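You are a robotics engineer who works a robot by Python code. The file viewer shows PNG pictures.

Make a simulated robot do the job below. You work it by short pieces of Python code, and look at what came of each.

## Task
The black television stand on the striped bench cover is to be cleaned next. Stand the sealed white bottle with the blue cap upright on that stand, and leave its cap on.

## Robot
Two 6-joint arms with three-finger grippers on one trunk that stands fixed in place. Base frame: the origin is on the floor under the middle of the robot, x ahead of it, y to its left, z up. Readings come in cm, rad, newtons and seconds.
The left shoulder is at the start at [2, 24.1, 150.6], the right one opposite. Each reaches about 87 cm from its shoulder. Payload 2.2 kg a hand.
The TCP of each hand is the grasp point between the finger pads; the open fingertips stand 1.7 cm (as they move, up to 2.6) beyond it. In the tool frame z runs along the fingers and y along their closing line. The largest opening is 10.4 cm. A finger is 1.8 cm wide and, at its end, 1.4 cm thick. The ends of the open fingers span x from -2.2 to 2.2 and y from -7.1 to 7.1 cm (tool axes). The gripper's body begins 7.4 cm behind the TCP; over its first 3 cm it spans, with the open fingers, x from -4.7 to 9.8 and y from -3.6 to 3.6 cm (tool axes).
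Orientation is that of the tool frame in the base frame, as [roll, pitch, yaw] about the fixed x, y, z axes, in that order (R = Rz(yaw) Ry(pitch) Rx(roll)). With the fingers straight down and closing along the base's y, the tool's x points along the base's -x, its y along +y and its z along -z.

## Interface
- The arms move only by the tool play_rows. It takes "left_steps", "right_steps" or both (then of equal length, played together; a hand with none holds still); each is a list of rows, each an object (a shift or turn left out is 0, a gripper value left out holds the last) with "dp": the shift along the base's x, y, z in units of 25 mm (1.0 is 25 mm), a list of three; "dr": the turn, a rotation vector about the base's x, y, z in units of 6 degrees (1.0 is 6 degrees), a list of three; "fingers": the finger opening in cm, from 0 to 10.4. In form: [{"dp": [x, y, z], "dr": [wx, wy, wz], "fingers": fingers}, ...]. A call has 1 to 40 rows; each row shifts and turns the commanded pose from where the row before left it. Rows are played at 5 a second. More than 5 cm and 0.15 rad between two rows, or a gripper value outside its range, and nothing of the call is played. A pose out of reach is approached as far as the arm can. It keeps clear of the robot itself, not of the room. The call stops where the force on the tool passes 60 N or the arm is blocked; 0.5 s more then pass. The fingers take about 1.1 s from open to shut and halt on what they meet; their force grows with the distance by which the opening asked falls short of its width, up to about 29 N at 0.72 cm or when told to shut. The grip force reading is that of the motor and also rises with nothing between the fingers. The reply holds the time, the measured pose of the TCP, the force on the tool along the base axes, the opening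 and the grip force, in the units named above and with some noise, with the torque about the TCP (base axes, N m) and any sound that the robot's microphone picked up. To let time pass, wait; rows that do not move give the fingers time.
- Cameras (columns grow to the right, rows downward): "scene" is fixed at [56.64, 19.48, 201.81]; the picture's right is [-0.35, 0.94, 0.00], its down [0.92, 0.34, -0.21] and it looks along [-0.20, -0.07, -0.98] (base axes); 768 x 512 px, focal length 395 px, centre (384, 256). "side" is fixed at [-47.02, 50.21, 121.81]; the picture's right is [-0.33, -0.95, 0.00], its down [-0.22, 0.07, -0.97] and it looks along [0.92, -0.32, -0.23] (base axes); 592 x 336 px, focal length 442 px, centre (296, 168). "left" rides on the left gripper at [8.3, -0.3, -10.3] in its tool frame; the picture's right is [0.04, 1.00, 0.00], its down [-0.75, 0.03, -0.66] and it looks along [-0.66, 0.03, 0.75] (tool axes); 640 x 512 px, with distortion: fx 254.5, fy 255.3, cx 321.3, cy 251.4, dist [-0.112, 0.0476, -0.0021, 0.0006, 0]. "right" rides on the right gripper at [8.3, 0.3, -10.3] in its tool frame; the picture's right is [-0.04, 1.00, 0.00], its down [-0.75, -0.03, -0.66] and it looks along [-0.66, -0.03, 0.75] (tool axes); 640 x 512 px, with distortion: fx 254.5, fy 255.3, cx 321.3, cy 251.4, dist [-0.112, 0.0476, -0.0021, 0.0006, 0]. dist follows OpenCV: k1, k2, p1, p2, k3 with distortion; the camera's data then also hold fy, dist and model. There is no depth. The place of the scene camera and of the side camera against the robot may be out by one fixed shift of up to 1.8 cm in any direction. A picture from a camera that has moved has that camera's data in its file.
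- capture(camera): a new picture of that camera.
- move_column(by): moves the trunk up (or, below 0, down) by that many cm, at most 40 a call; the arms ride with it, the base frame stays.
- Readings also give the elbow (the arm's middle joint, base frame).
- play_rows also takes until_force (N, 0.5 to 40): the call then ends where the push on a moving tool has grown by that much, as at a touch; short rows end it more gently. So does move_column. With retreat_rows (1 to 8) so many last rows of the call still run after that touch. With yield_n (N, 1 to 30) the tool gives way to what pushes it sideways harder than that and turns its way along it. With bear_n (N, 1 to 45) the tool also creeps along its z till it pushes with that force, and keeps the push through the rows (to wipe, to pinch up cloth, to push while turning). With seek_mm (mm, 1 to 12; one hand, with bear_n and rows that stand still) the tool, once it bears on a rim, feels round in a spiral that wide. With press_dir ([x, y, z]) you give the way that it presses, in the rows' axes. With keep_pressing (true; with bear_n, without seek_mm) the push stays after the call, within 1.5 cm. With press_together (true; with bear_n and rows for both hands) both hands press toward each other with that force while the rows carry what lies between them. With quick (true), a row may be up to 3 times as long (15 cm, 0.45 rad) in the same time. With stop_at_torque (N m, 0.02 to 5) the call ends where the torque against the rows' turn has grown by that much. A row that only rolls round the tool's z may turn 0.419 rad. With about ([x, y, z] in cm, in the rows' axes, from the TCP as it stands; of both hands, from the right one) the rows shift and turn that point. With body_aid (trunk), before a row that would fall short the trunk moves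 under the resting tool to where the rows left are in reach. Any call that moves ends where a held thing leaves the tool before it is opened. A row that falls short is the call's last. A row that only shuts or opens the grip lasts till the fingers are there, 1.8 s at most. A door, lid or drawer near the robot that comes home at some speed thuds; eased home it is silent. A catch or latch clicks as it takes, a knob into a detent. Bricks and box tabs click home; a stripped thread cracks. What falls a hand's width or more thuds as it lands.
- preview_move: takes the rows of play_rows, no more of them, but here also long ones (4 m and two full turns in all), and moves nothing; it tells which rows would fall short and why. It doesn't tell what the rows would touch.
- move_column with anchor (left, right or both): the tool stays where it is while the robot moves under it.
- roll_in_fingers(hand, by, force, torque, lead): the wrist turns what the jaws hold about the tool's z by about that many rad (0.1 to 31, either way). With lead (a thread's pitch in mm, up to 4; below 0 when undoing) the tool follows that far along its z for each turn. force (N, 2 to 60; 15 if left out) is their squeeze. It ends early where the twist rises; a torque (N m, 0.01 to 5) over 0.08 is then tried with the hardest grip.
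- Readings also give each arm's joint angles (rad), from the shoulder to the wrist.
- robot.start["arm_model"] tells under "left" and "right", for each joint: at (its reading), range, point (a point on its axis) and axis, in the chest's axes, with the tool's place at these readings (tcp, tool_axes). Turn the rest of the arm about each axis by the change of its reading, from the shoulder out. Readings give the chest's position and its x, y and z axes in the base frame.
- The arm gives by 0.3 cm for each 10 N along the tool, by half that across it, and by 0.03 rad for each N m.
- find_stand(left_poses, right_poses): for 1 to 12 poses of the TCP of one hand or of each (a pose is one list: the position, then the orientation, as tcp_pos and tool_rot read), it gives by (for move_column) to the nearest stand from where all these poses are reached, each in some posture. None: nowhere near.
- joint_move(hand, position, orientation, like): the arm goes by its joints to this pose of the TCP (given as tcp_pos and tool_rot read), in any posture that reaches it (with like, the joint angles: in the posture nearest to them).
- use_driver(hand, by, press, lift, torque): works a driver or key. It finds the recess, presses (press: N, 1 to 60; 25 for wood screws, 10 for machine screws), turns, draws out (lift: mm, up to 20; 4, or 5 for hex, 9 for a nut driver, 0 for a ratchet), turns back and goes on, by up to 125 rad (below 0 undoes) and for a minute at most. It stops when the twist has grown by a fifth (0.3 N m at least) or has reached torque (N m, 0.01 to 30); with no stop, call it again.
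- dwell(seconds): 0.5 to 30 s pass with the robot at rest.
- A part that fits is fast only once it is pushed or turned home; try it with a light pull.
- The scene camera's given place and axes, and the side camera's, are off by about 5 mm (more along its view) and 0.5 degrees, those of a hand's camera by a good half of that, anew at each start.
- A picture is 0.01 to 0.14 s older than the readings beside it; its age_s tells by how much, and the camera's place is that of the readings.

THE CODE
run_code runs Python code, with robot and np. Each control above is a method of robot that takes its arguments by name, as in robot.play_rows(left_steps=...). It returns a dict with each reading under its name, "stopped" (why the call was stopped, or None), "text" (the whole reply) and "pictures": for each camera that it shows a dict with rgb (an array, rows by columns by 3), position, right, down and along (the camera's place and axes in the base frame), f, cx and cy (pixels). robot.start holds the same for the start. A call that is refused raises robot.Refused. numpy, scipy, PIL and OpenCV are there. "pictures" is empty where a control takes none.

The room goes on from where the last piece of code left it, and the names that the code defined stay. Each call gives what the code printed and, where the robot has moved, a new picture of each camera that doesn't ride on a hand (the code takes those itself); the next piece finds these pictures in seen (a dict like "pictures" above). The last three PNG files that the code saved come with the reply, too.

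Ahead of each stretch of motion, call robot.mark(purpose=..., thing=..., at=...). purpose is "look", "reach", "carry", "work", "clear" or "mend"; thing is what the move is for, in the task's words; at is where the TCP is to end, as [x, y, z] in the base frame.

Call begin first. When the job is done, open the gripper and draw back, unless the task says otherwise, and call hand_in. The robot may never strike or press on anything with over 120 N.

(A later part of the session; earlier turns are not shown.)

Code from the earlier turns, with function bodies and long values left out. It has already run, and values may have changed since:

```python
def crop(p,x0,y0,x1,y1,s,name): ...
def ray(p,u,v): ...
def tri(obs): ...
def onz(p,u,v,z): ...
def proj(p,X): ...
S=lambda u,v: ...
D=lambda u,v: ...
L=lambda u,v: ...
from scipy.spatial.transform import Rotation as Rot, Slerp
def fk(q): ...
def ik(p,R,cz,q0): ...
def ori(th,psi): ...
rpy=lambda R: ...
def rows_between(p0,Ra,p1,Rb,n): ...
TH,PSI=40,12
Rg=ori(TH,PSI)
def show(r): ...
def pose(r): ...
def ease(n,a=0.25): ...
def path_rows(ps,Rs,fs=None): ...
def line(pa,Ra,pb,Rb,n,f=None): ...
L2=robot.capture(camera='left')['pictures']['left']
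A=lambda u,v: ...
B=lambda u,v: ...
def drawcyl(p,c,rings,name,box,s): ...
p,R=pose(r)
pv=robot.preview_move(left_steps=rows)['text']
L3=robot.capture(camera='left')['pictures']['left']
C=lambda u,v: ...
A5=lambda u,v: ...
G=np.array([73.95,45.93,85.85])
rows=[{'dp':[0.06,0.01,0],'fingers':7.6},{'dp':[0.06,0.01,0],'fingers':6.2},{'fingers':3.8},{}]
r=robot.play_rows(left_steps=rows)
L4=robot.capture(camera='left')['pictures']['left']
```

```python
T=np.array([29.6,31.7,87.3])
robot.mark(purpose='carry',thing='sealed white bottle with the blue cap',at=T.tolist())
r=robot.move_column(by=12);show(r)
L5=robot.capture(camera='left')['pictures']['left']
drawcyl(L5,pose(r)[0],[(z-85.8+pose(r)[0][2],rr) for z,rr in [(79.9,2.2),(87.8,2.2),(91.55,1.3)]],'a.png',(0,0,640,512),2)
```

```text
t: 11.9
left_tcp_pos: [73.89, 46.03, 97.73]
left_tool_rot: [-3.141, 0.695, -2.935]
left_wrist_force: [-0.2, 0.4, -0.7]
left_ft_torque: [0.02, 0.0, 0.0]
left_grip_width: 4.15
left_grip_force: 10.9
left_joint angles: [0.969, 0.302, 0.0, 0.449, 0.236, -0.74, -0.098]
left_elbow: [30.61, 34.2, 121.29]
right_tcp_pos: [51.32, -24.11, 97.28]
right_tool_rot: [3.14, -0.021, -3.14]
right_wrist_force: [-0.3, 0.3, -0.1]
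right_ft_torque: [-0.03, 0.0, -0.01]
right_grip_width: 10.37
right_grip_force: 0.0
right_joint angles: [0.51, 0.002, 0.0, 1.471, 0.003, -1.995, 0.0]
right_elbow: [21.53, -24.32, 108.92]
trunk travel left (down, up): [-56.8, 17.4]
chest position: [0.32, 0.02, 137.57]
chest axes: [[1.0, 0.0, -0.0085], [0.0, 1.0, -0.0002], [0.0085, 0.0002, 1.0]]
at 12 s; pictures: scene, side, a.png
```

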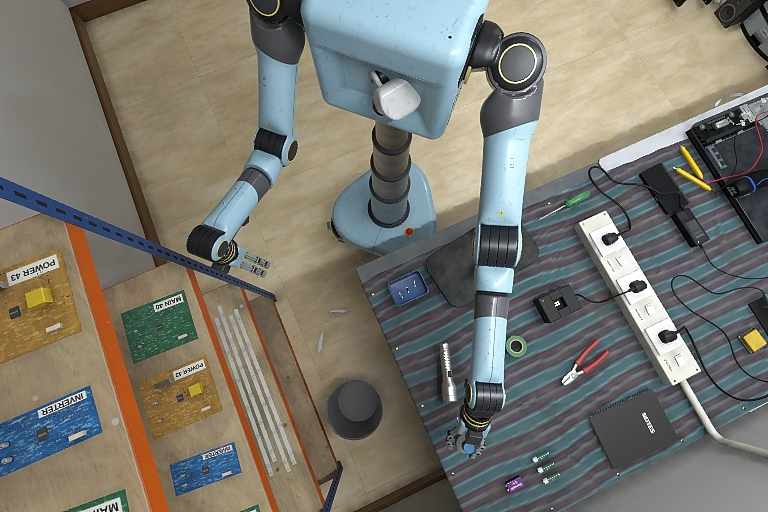

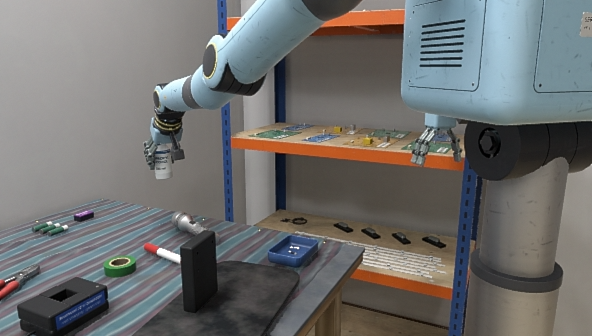

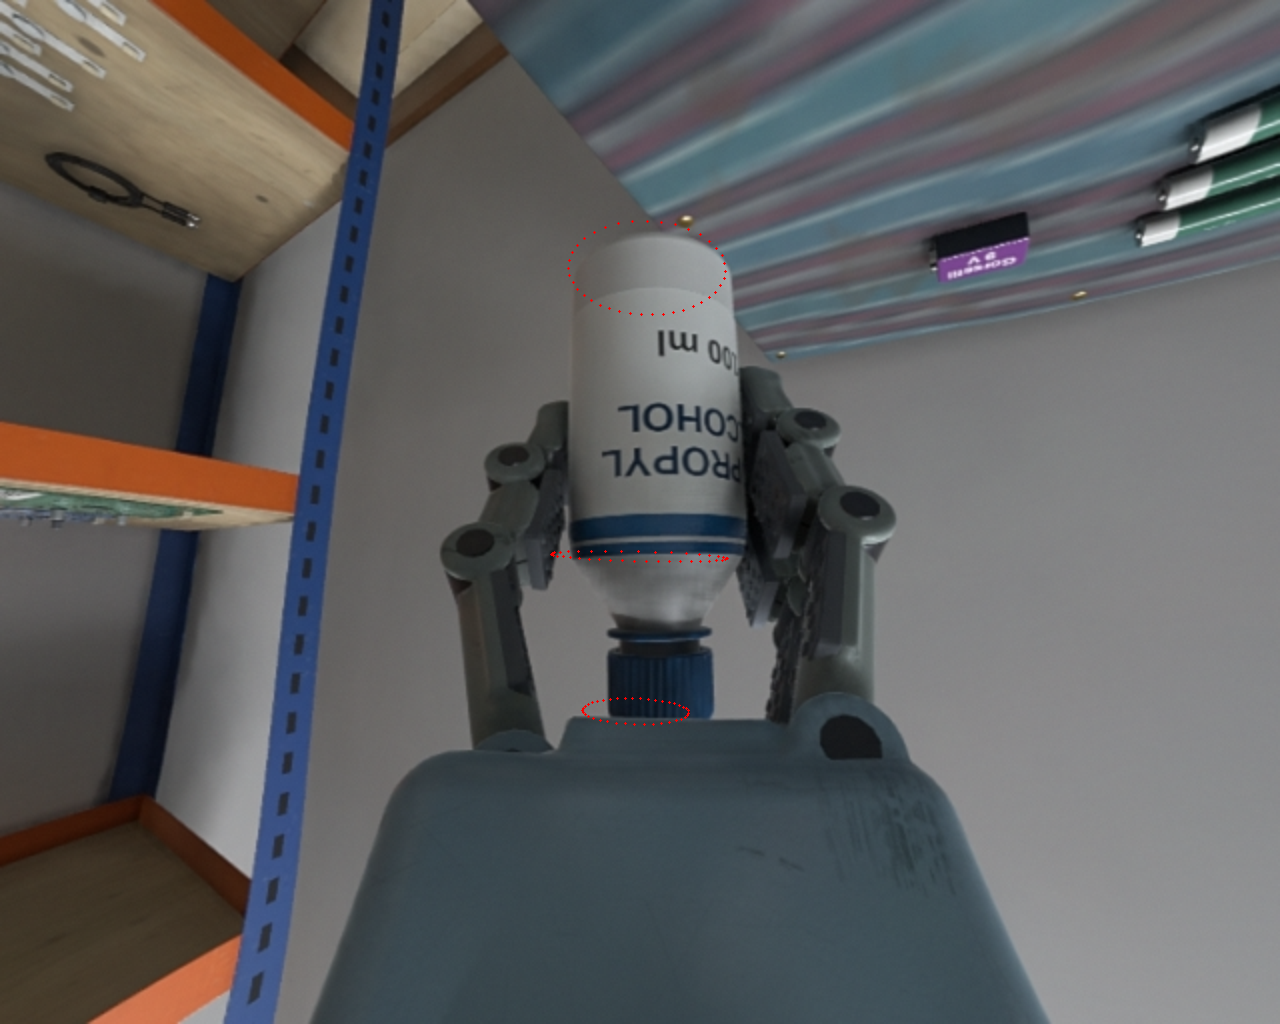

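```python
p,R=pose(r)
h=np.array([np.cos(np.radians(PSI)),np.sin(np.radians(PSI)),0])
Rp=Rot.from_rotvec(h*np.radians(2.3)).as_matrix()@Rg
n=22;s=np.clip(ease(n,0.25),0,1)
Pc=np.array([p,[55,35,97.5],[29.6,31.2,97],[29.6,31.7,89.0]])
ps=[(1-k)**3*Pc[0]+3*k*(1-k)**2*Pc[1]+3*k*k*(1-k)*Pc[2]+k**3*Pc[3] for k in s]
Rs=Slerp([0,1],Rot.from_matrix([R,Rp]))(s).as_matrix()
rows=path_rows(ps,Rs)
post=np.array([[a[0]+(b[0]-a[0])*k,a[1]+(b[1]-a[1])*k,z] for a,b in [((28,40),(22.2,44.5)),((29.4,41.5),(23.5,46.2))] for k in np.linspace(0,1,6) for z in np.linspace(82,93,8)])
q=r['left_joint angles'];mins=[]
for pp,RR in zip(ps,Rs):
    q,e,js=ik(pp,RR,137.57,q)
    arm=np.array([js[3]+(js[5]-js[3])*k for k in np.linspace(0,1,12)]);hand=np.array([pp+RR@v for v in [[0,0,0],[0,0,-5],[0,0,-10],[0,0,-15],[8.3,0,-10.3],[4,0,-11]]])
    d=lambda X:np.linalg.norm(X[:,None]-post[None],axis=2).min()
    mins.append([d(arm),d(hand),e])
mins=np.array(mins);print(mins.min(0),mins.max(0),max(np.linalg.norm(x['dp'])*2.5 for x in rows))
pv=robot.preview_move(left_steps=rows+[{'dp':[0,0,-1]}])['text'];print(pv)
assert 'every row is in reach' in pv and mins[:,0].min()>10 and mins[:,1].min()>7.5
r=robot.play_rows(left_steps=rows);show(r)
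L6=robot.capture(camera='left')['pictures']['left']
drawcyl(L6,pose(r)[0],[(z-85.8+pose(r)[0][2],rr) for z,rr in [(79.9,2.2),(87.8,2.2),(91.55,1.3)]]+[(81.3,2.2)],'a.png',(0,0,640,512),2)
crop(robot.capture(camera='side')['pictures']['side'],120,160,380,336,5,'b.png')
```

```text
[17.39  8.48  0.  ] [29.15 32.68  0.  ] 3.982664271671684
every row is in reach
t: 16.6
left_tcp_pos: [29.55, 31.8, 89.2]
left_tool_rot: [3.087, 0.701, -2.97]
left_wrist_force: [0.1, -0.6, -0.9]
left_ft_torque: [0.03, 0.01, -0.03]
left_grip_width: 4.15
left_grip_force: 10.9
left_joint angles: [-0.625, 0.229, 0.0, 2.199, -0.131, -0.913, 0.435]
left_elbow: [-15.28, 31.76, 108.92]
right_tcp_pos: [51.17, -24.11, 97.37]
right_tool_rot: [3.14, -0.021, -3.14]
right_wrist_force: [-0.4, 0.1, 0.0]
right_ft_torque: [0.0, -0.01, -0.01]
right_grip_width: 10.37
right_grip_force: 0.0
right_joint angles: [0.51, 0.002, 0.0, 1.471, 0.003, -1.997, 0.0]
right_elbow: [21.53, -24.32, 108.92]
left joints allow a turn about the tool's z of: [3.316, -2.443]
trunk travel left (down, up): [-56.8, 17.4]
chest position: [0.19, 0.03, 137.42]
chest axes: [[1.0, 0.0, -0.008], [0.0, 1.0, -0.0002], [0.008, 0.0002, 1.0]]
at 17 s; pictures: scene, side, a.png, b.png
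```

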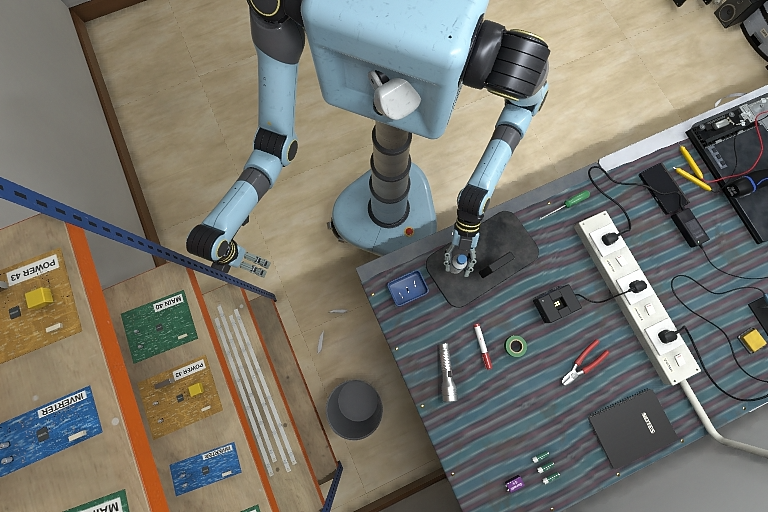

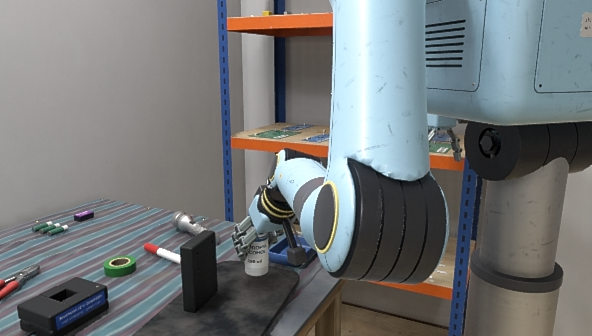

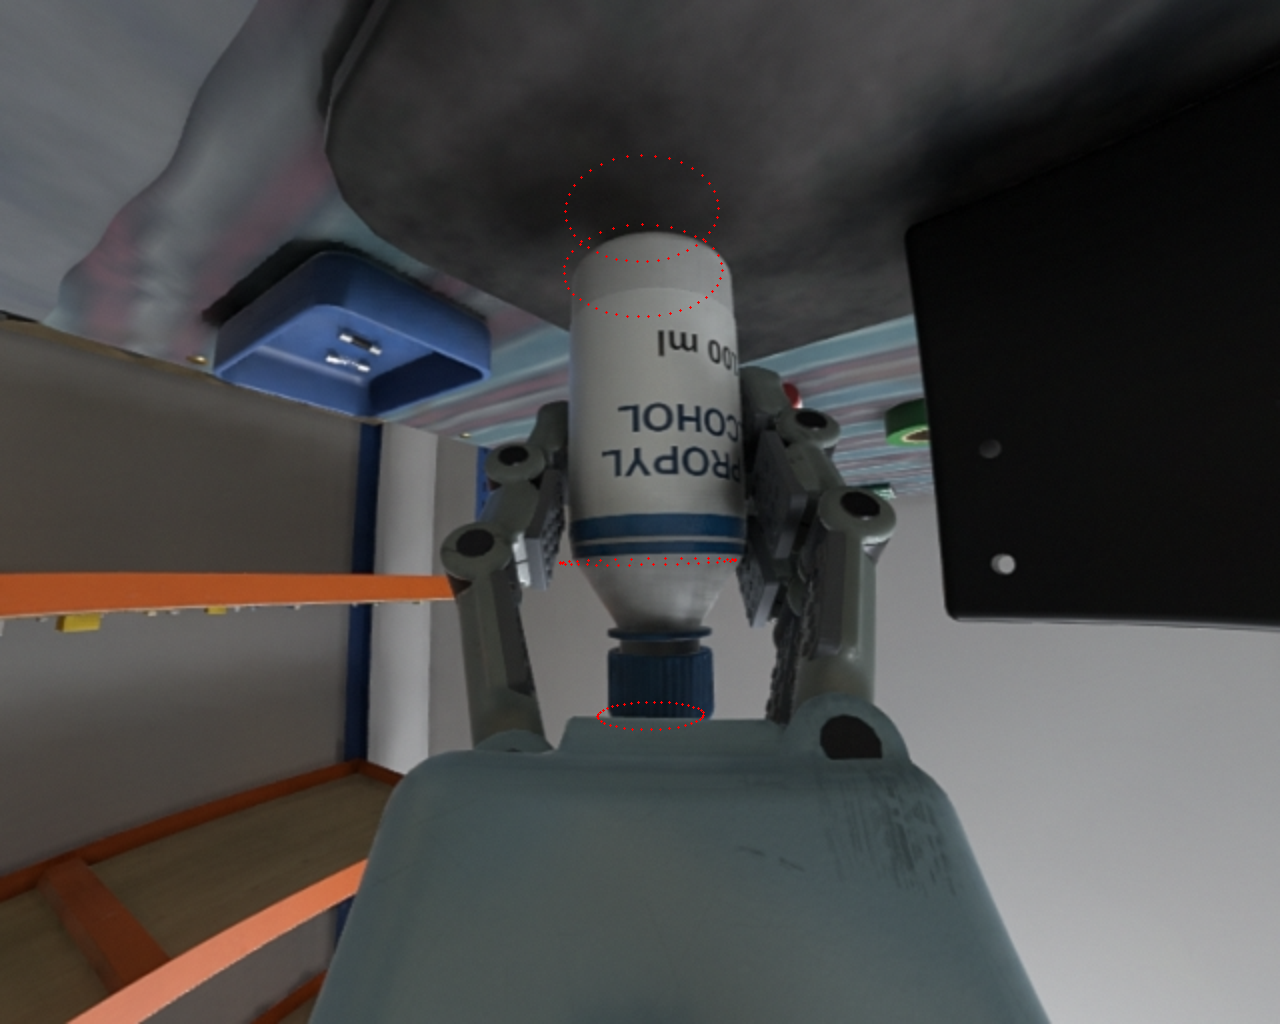

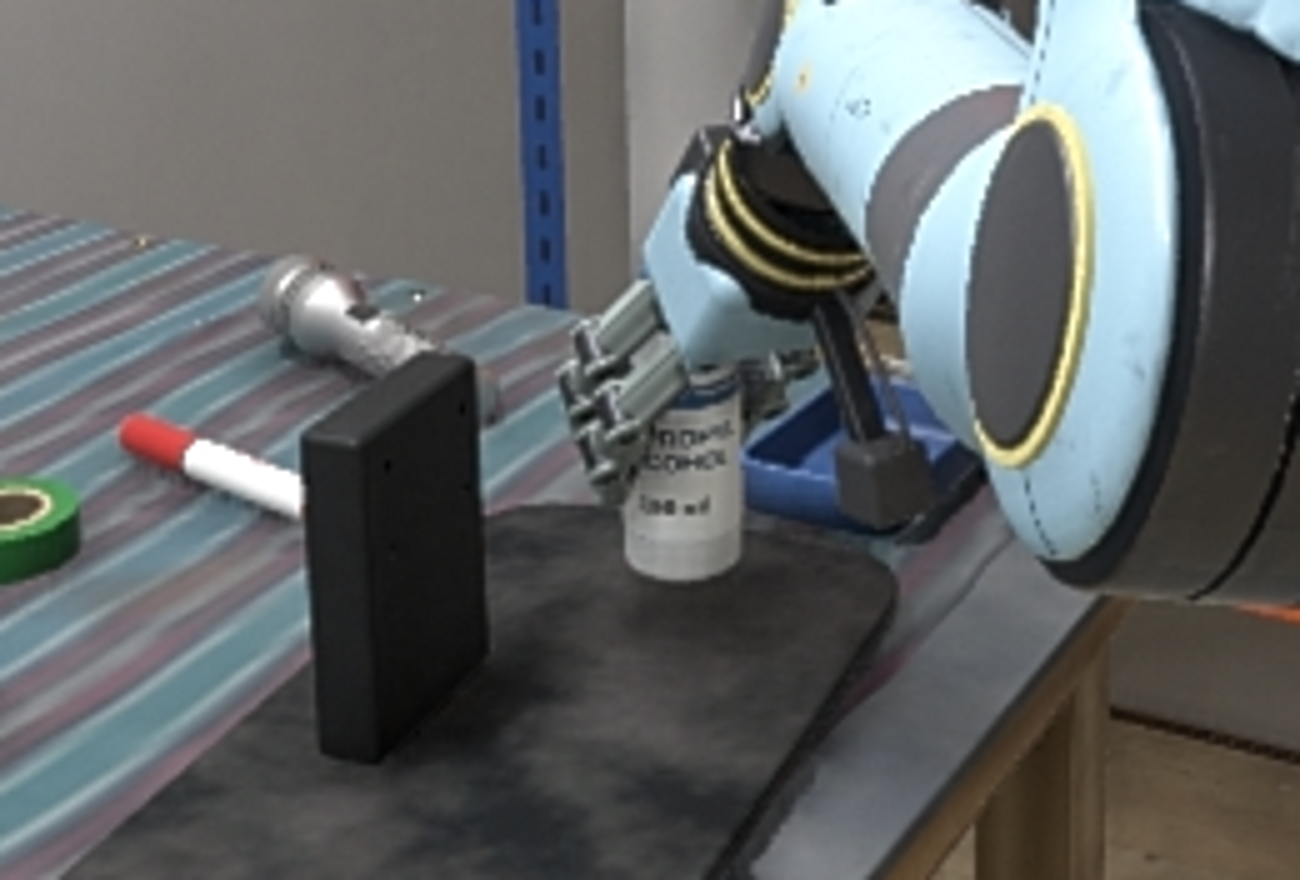

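```python
robot.mark(purpose='carry',thing='sealed white bottle with the blue cap',at=T.tolist())
rows=[{'dp':[0,0,-0.18]}]*3+[{'dp':[0,0,-0.07]}]*10
r=robot.play_rows(left_steps=rows,until_force=2.5);show(r)
L7=robot.capture(camera='left')['pictures']['left']
crop(L7,0,0,640,512,2,'a.png')
crop(robot.capture(camera='side')['pictures']['side'],120,160,380,336,5,'b.png')
```

```text
t: 19.0
left_tcp_pos: [29.59, 31.75, 87.0]
left_tool_rot: [3.084, 0.703, -2.972]
left_wrist_force: [0.6, -0.2, -1.4]
left_ft_torque: [0.01, 0.01, -0.01]
left_grip_width: 4.15
left_grip_force: 10.5
left_joint angles: [-0.616, 0.208, 0.0, 2.129, -0.145, -0.85, 0.429]
left_elbow: [-15.05, 30.98, 108.44]
right_tcp_pos: [51.16, -24.13, 97.37]
right_tool_rot: [3.14, -0.021, -3.14]
right_wrist_force: [-0.1, -0.1, -0.6]
right_ft_torque: [-0.04, -0.02, 0.0]
right_grip_width: 10.37
right_grip_force: 0.0
right_joint angles: [0.51, 0.002, 0.0, 1.471, 0.003, -1.997, 0.0]
right_elbow: [21.53, -24.32, 108.92]
left joints allow a turn about the tool's z of: [3.316, -2.443]
trunk travel left (down, up): [-56.8, 17.4]
chest position: [0.18, 0.02, 137.42]
chest axes: [[1.0, 0.0, -0.0078], [0.0, 1.0, -0.0001], [0.0078, 0.0001, 1.0]]
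stopped in row 9 (left hand): the force on the tool changed by as much as was asked; the commanded pose now lies on the row's line, as far along as the tool got
at 19 s; pictures: scene, side, a.png, b.png
```

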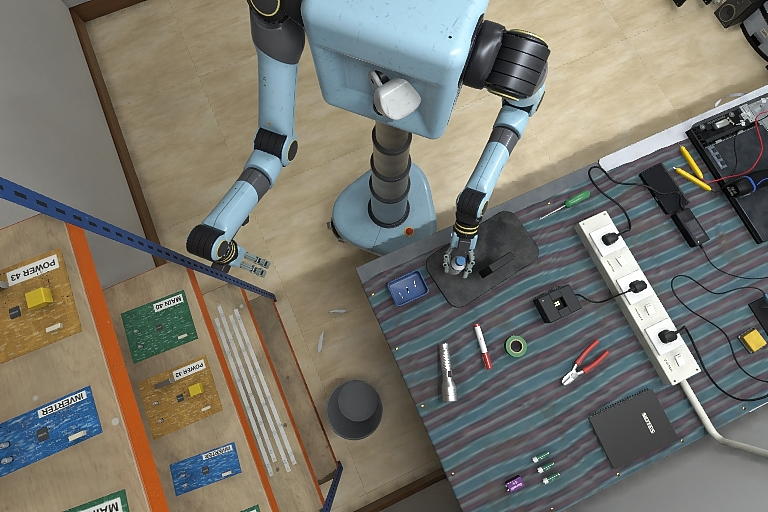

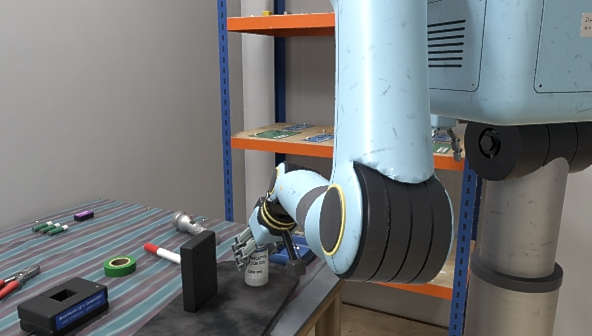

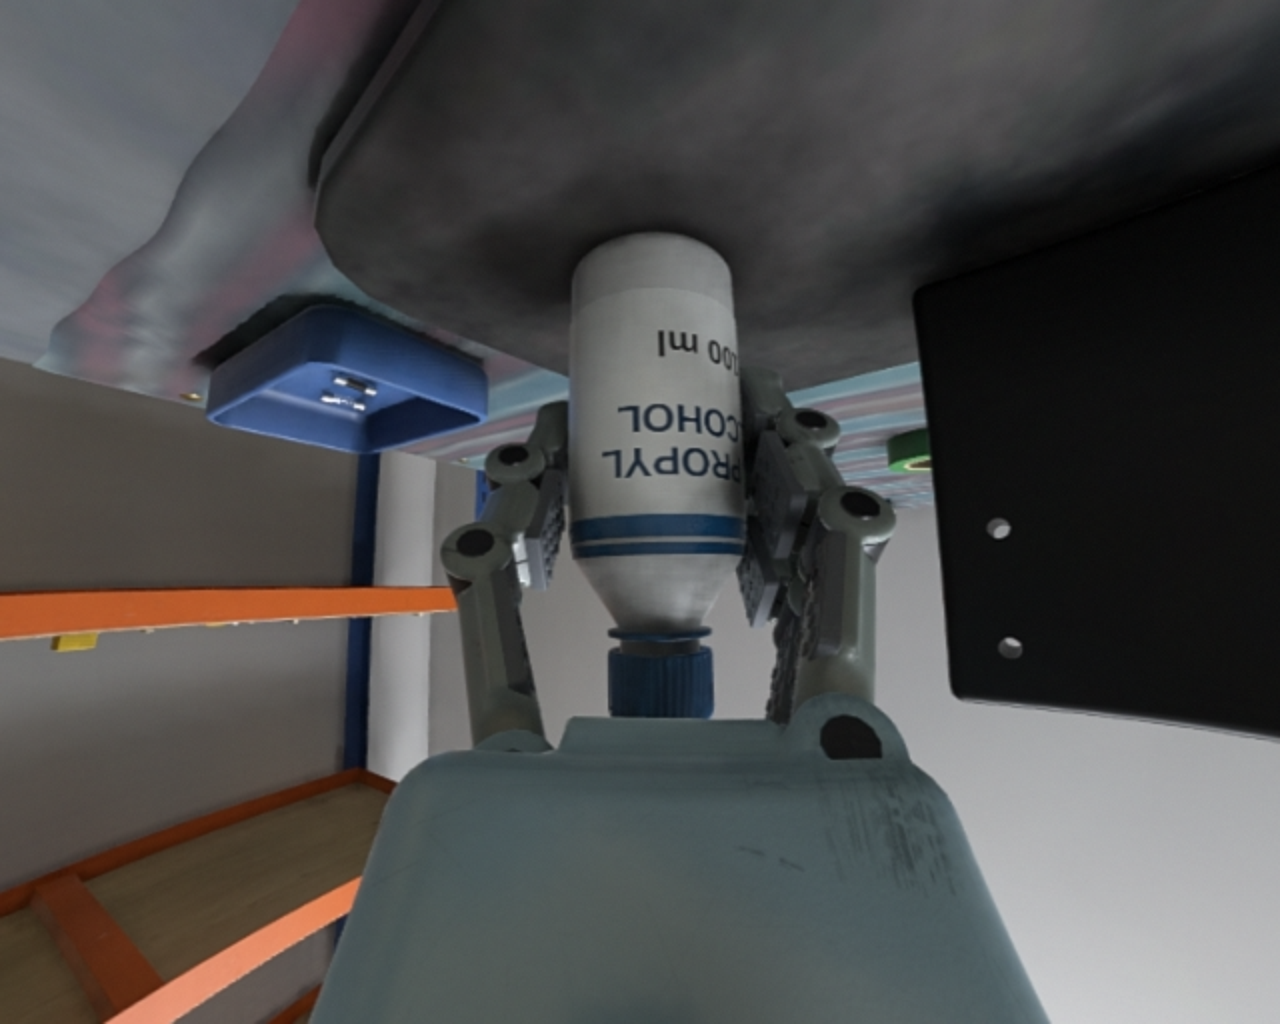

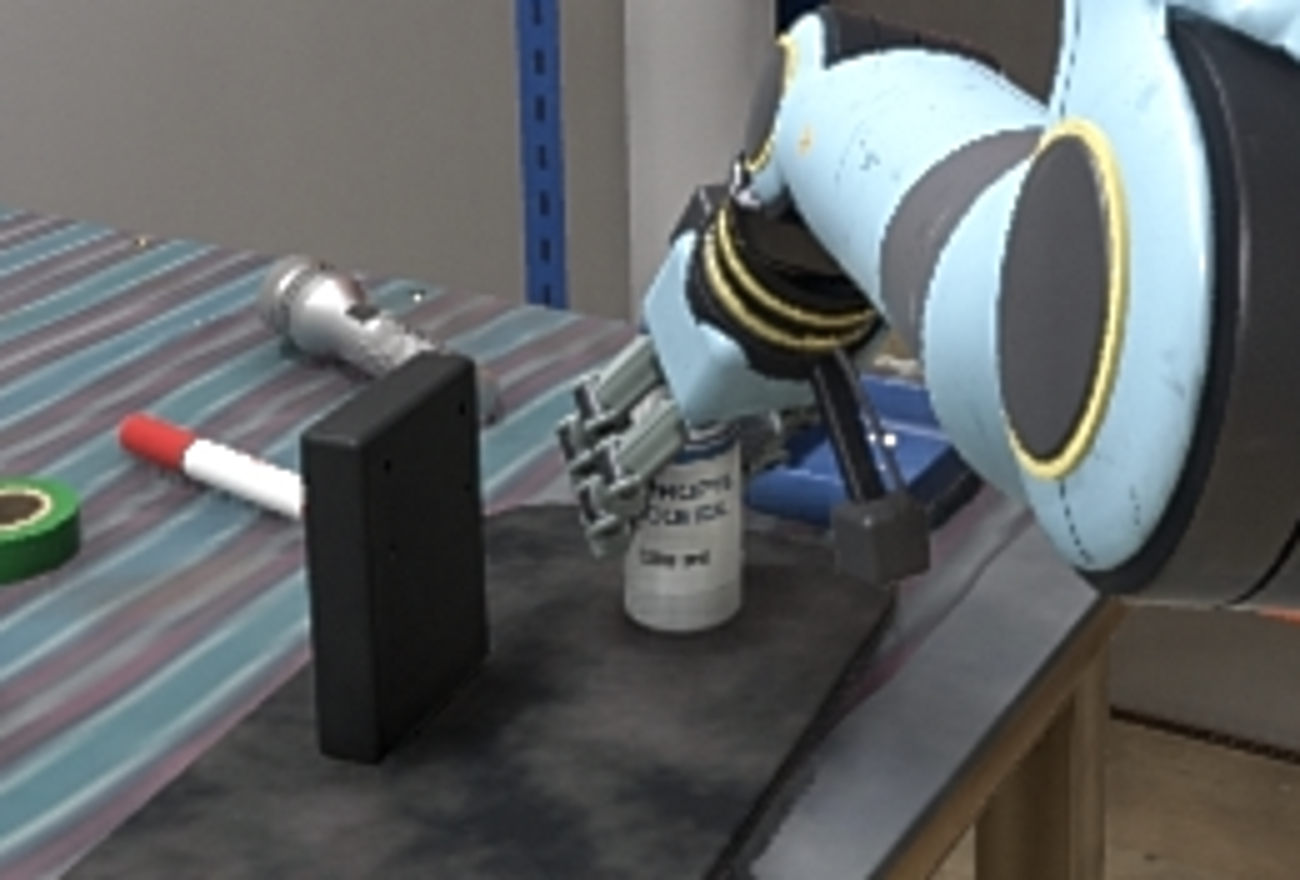

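```python
p,R=pose(r)
E=np.array([29.6,31.9,103.0]);Re=ori(20,PSI)
n=10;s=np.clip(ease(n,0.3),0,1)
ps=[p+(E-p)*k for k in s]
Rs=Slerp([0,1],Rot.from_matrix([R,Re]))(np.clip((s-0.15)/0.85,0,1)).as_matrix()
rows=[{'fingers':4.6},{'fingers':7.2}]+path_rows(ps,Rs)
q=r['left_joint angles']
for pp,RR in zip(ps,Rs):
    q,e,js=ik(pp,RR,137.5,q);print(q,round(e,2),js[3],js[5])
pv=robot.preview_move(left_steps=rows)['text'];print(pv)
assert 'every row is in reach' in pv
robot.mark(purpose='clear',thing='sealed white bottle with the blue cap',at=E.tolist())
r=robot.play_rows(left_steps=rows);show(r)
L8=robot.capture(camera='left')['pictures']['left']
crop(L8,0,0,640,512,2,'a.png')
crop(robot.capture(camera='side')['pictures']['side'],120,160,380,336,5,'b.png')
crop(robot.capture(camera='scene')['pictures']['scene'],350,180,640,500,4,'c.png')
```

```text
[-0.62  0.21  0.    2.13 -0.15 -0.85  0.43] 0.0 [-14.97  31.12 108.39] [ 16.29  28.24 103.16]
[-0.62  0.21  0.    2.14 -0.14 -0.86  0.43] 0.0 [-15.01  31.25 108.45] [ 16.29  28.24 103.54]
[-0.63  0.22  0.    2.18 -0.14 -0.9   0.43] 0.0 [-15.1   31.68 108.61] [ 16.29  28.25 104.68]
[-0.62  0.26  0.    2.24 -0.1  -1.    0.44] 0.0 [-14.76  32.79 108.72] [ 16.72  28.4  106.95]
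[-0.59  0.31  0.    2.32 -0.03 -1.16  0.45] 0.0 [-13.55  34.7  108.68] [ 17.68  28.73 110.01]
[-0.54  0.38  0.    2.39  0.05 -1.31  0.49] 0.0 [-11.86  36.88 108.7 ] [ 18.69  29.08 113.  ]
[-0.49  0.46  0.    2.44  0.15 -1.46  0.54] 0.0 [ -9.7   39.27 108.9 ] [ 19.74  29.44 115.92]
[-0.42  0.54  0.    2.49  0.26 -1.6   0.6 ] 0.0 [ -7.15  41.74 109.38] [ 20.82  29.81 118.78]
[-0.35  0.61  0.    2.51  0.37 -1.71  0.67] 0.0 [ -4.81  43.74 110.05] [ 21.75  30.13 121.11]
[-0.3   0.65  0.    2.51  0.45 -1.77  0.7 ] 0.26 [ -3.16  44.77 110.44] [ 22.61  30.43 122.41]
[-0.28  0.66  0.    2.51  0.47 -1.79  0.71] 0.34 [ -2.61  45.09 110.59] [ 22.9   30.53 122.84]
left hand would fall short: row 11 (row 11: joint 3 at its end (1 is at the shoulder); short by 1.1 cm and 0.017 rad; the last pose is in reach with the trunk moved by 5.0 cm; with body_aid the robot looks for a place from which the rows are in reach)
Traceback (most recent call last):
  File "code14", line 12, in <module>
    assert 'every row is in reach' in pv
           ^^^^^^^^^^^^^^^^^^^^^^^^^^^^^
AssertionError
at 19 s; pictures: scene, side
```

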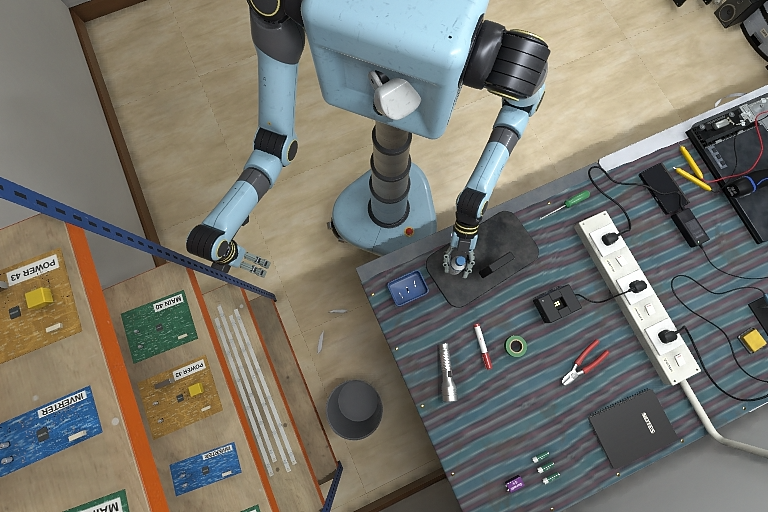

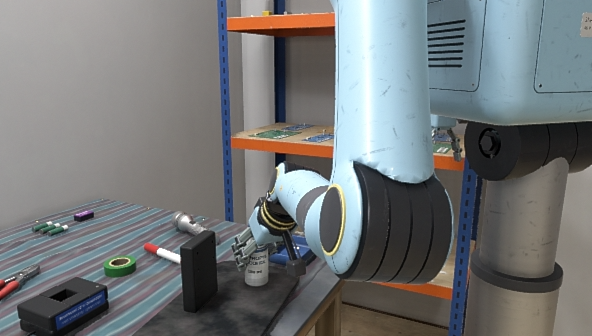

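```python
robot.mark(purpose='clear',thing='sealed white bottle with the blue cap',at=[29.6,31.75,103.0])
r=robot.play_rows(left_steps=[{'fingers':4.6},{'fingers':7.4}]);show(r)
L8=robot.capture(camera='left')['pictures']['left'];crop(L8,0,0,640,512,2,'a.png')
assert r['stopped'] is None and r['left_grip_width']>7 and np.linalg.norm(r['left_wrist_force'])<2.5
r=robot.move_column(by=16);show(r)
crop(robot.capture(camera='side')['pictures']['side'],120,160,380,336,5,'b.png')
crop(robot.capture(camera='scene')['pictures']['scene'],350,180,640,500,4,'c.png')
```

```text
t: 20.1
left_tcp_pos: [29.63, 31.76, 86.96]
left_tool_rot: [3.087, 0.702, -2.967]
left_wrist_force: [-0.5, -0.2, 0.1]
left_mean force: [-0.33, -0.19, -0.03]
left_ft_torque: [0.05, 0.02, -0.03]
left_grip_width: 7.4
left_grip_force: 0.0
left_joint angles: [-0.614, 0.204, 0.0, 2.128, -0.15, -0.852, 0.431]
left_elbow: [-15.02, 31.29, 108.48]
right_tcp_pos: [51.16, -24.13, 97.37]
right_tool_rot: [3.14, -0.021, -3.14]
right_wrist_force: [0.0, 0.0, 0.1]
right_mean force: [0.04, 0.0, -0.08]
right_ft_torque: [0.0, 0.01, -0.02]
right_grip_width: 10.37
right_grip_force: 0.2
right_joint angles: [0.51, 0.002, 0.0, 1.471, 0.003, -1.997, 0.0]
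right_elbow: [21.53, -24.32, 108.92]
left joints allow a turn about the tool's z of: [3.316, -2.443]
trunk travel left (down, up): [-56.8, 17.4]
chest position: [0.18, 0.02, 137.42]
chest axes: [[1.0, 0.0, -0.0079], [0.0, 1.0, 0.0], [0.0079, 0.0, 1.0]]
t: 22.7
left_tcp_pos: [29.69, 31.75, 103.01]
left_tool_rot: [3.087, 0.702, -2.967]
left_wrist_force: [-0.2, 0.2, 0.6]
left_ft_torque: [0.02, 0.02, 0.05]
left_grip_width: 7.4
left_grip_force: 0.0
left_joint angles: [-0.614, 0.201, 0.0, 2.124, -0.148, -0.855, 0.428]
left_elbow: [-14.76, 31.16, 124.16]
right_tcp_pos: [51.36, -24.1, 113.3]
right_tool_rot: [3.14, -0.021, -3.14]
right_wrist_force: [-0.1, -0.5, 0.1]
right_ft_torque: [0.03, 0.01, -0.01]
right_grip_width: 10.37
right_grip_force: 0.0
right_joint angles: [0.508, 0.002, 0.0, 1.461, 0.003, -1.991, 0.0]
right_elbow: [21.18, -24.13, 125.18]
trunk travel left (down, up): [-72.8, 1.4]
chest position: [0.07, 0.12, 153.56]
chest axes: [[1.0, 0.0, -0.0001], [0.0, 1.0, -0.0001], [0.0001, 0.0001, 1.0]]
at 23 s; pictures: scene, side, a.png, b.png, c.png
```

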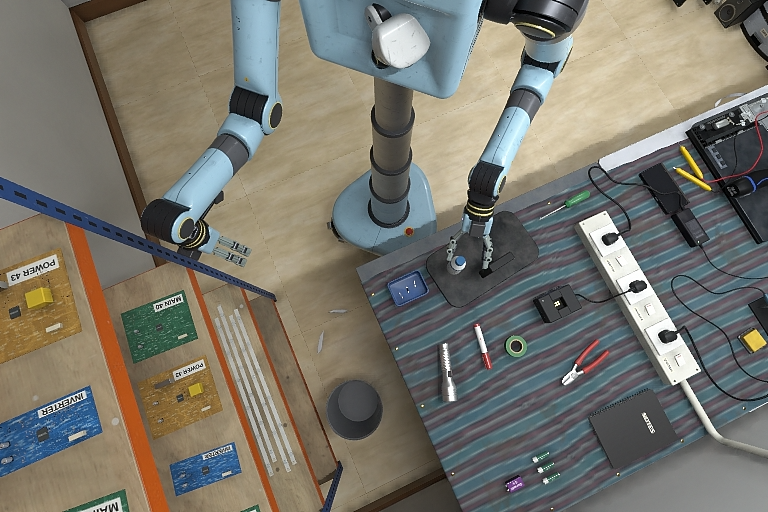

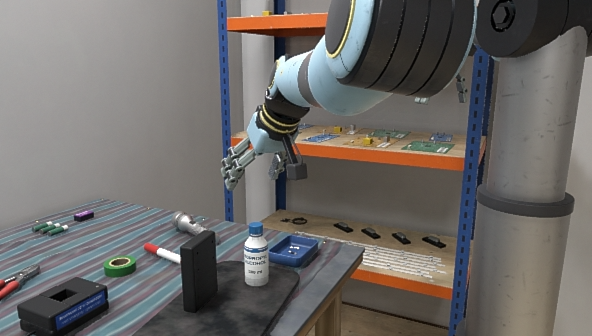

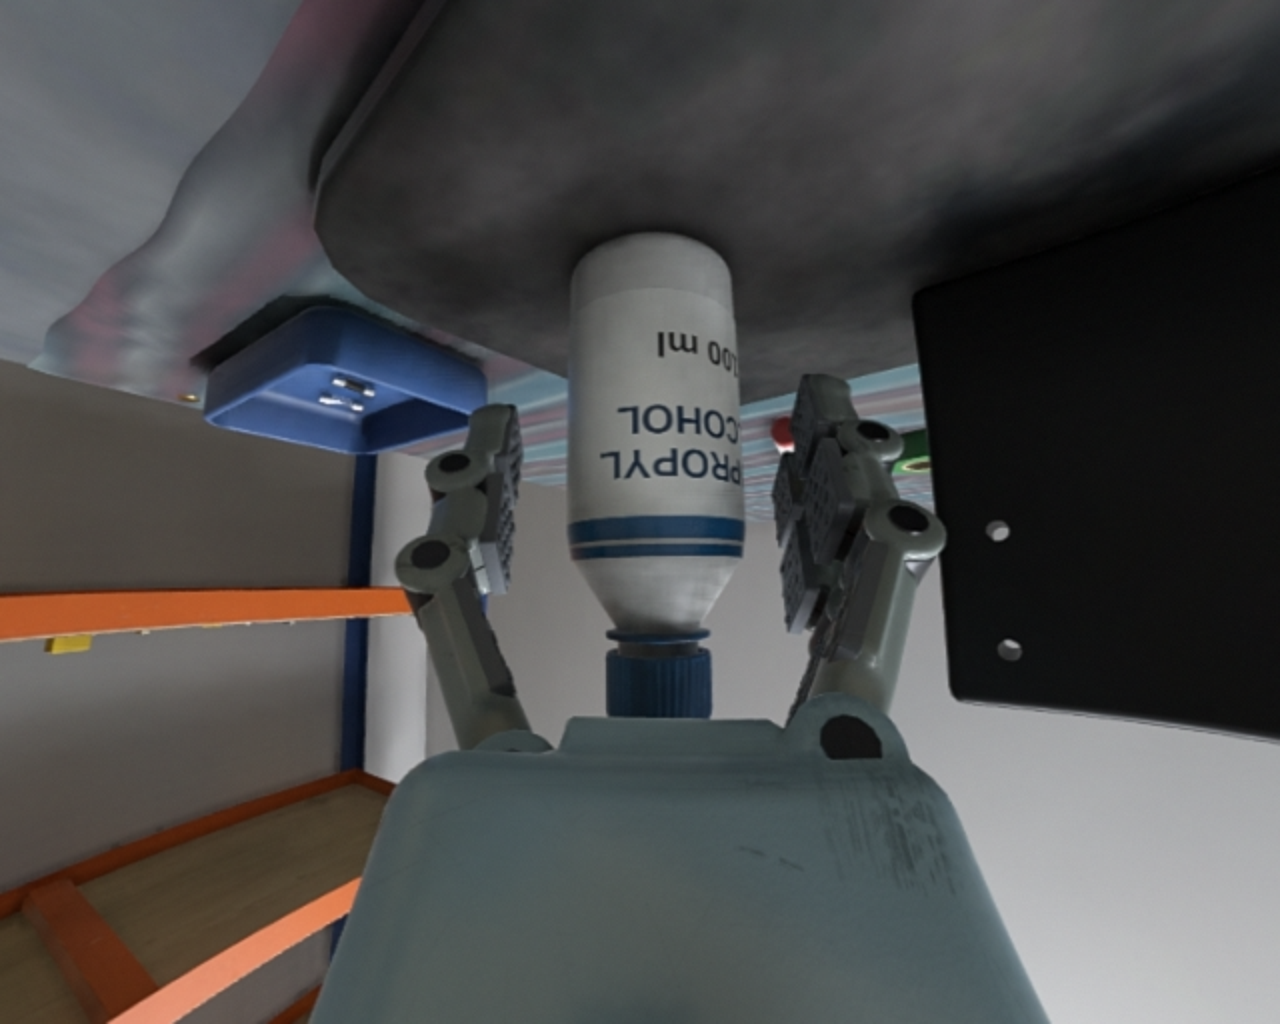

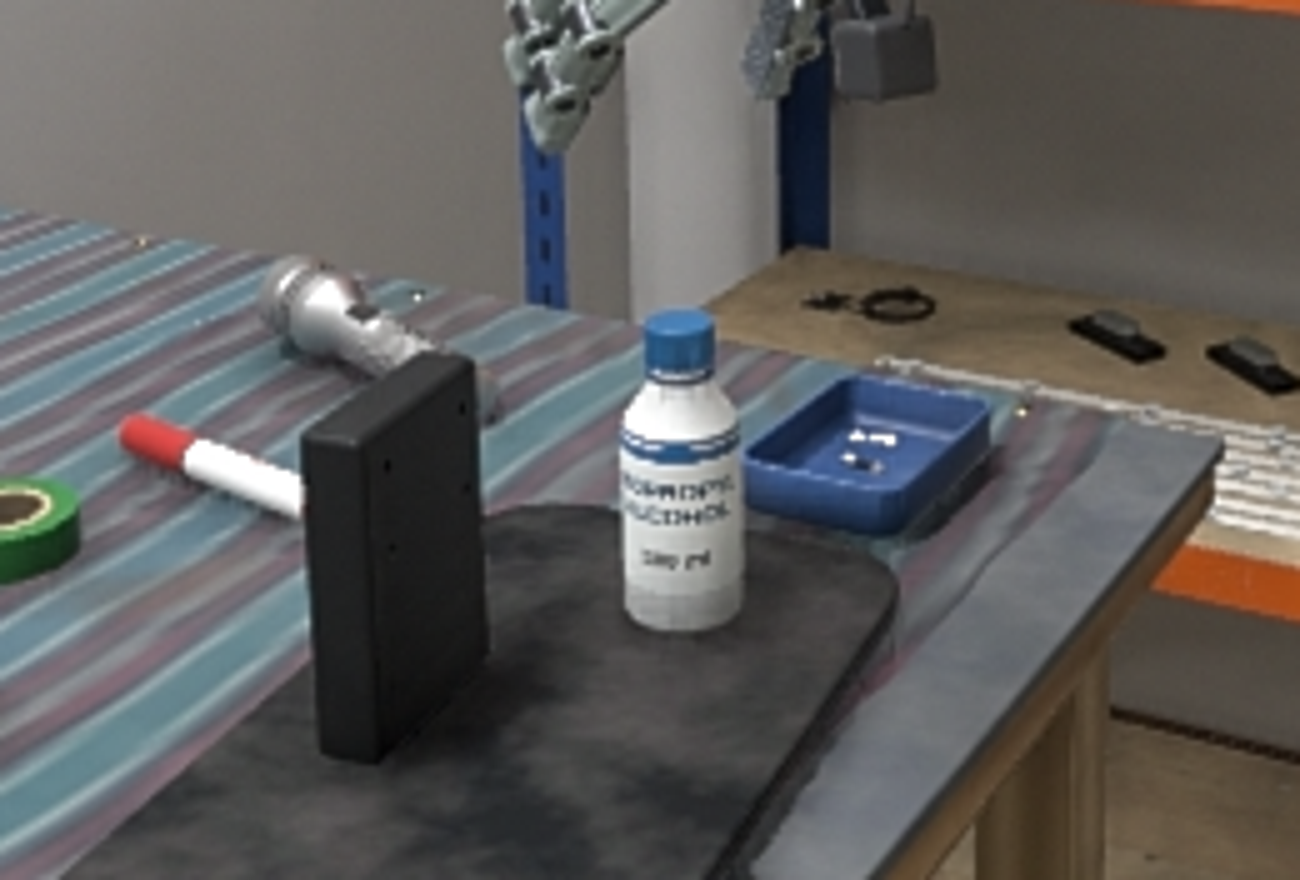

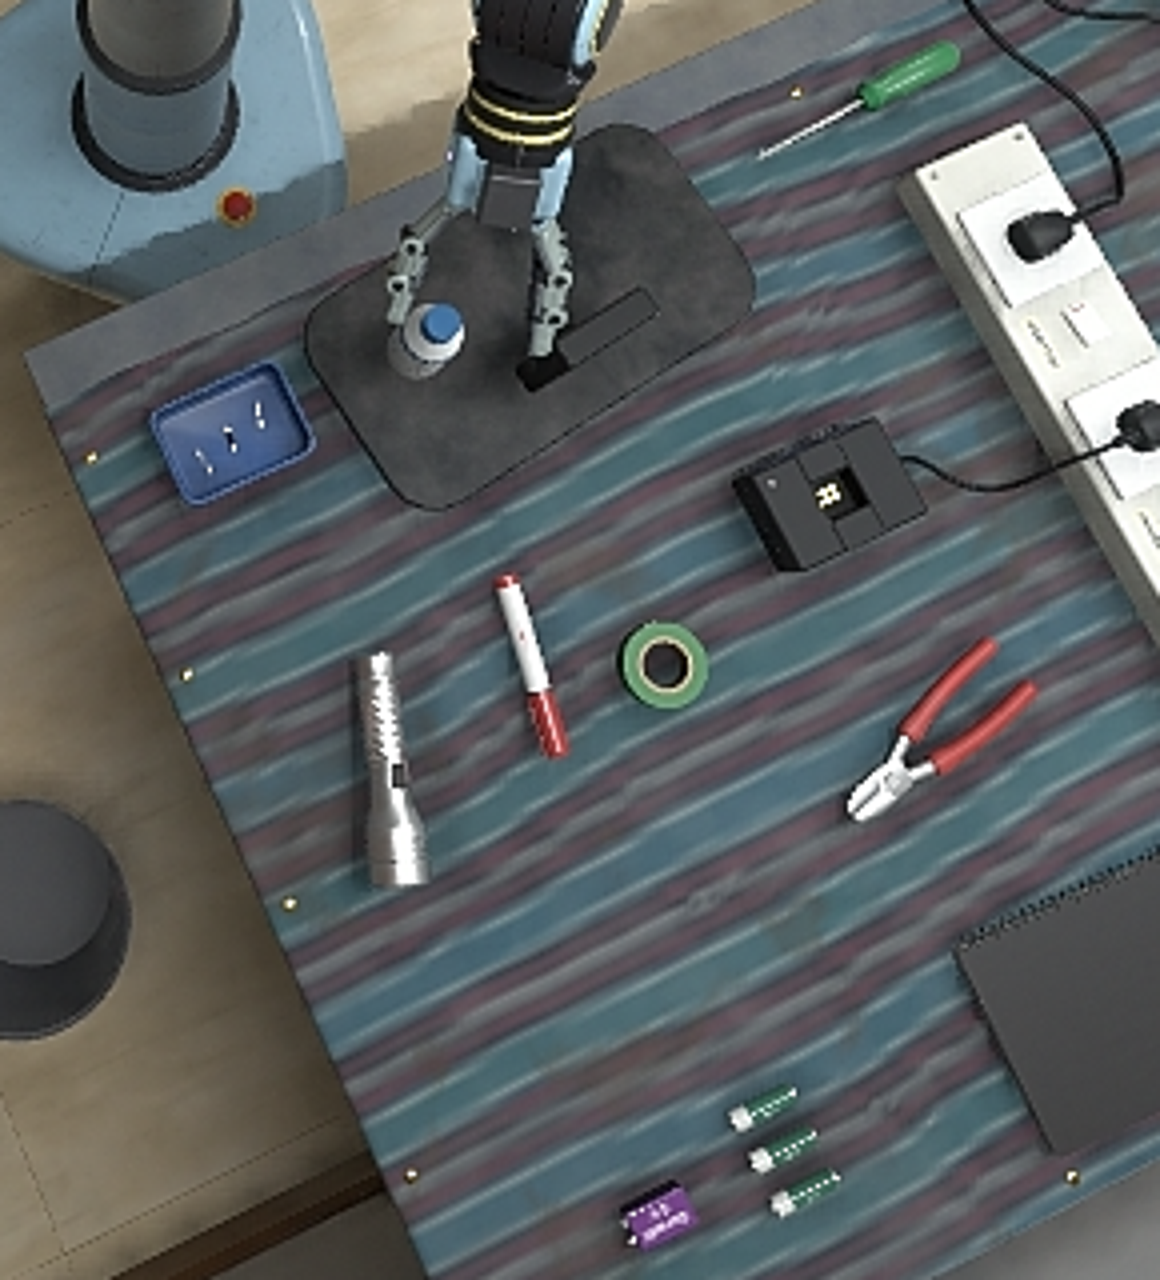

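Request:
hand_in()

```text
Handed in.
```

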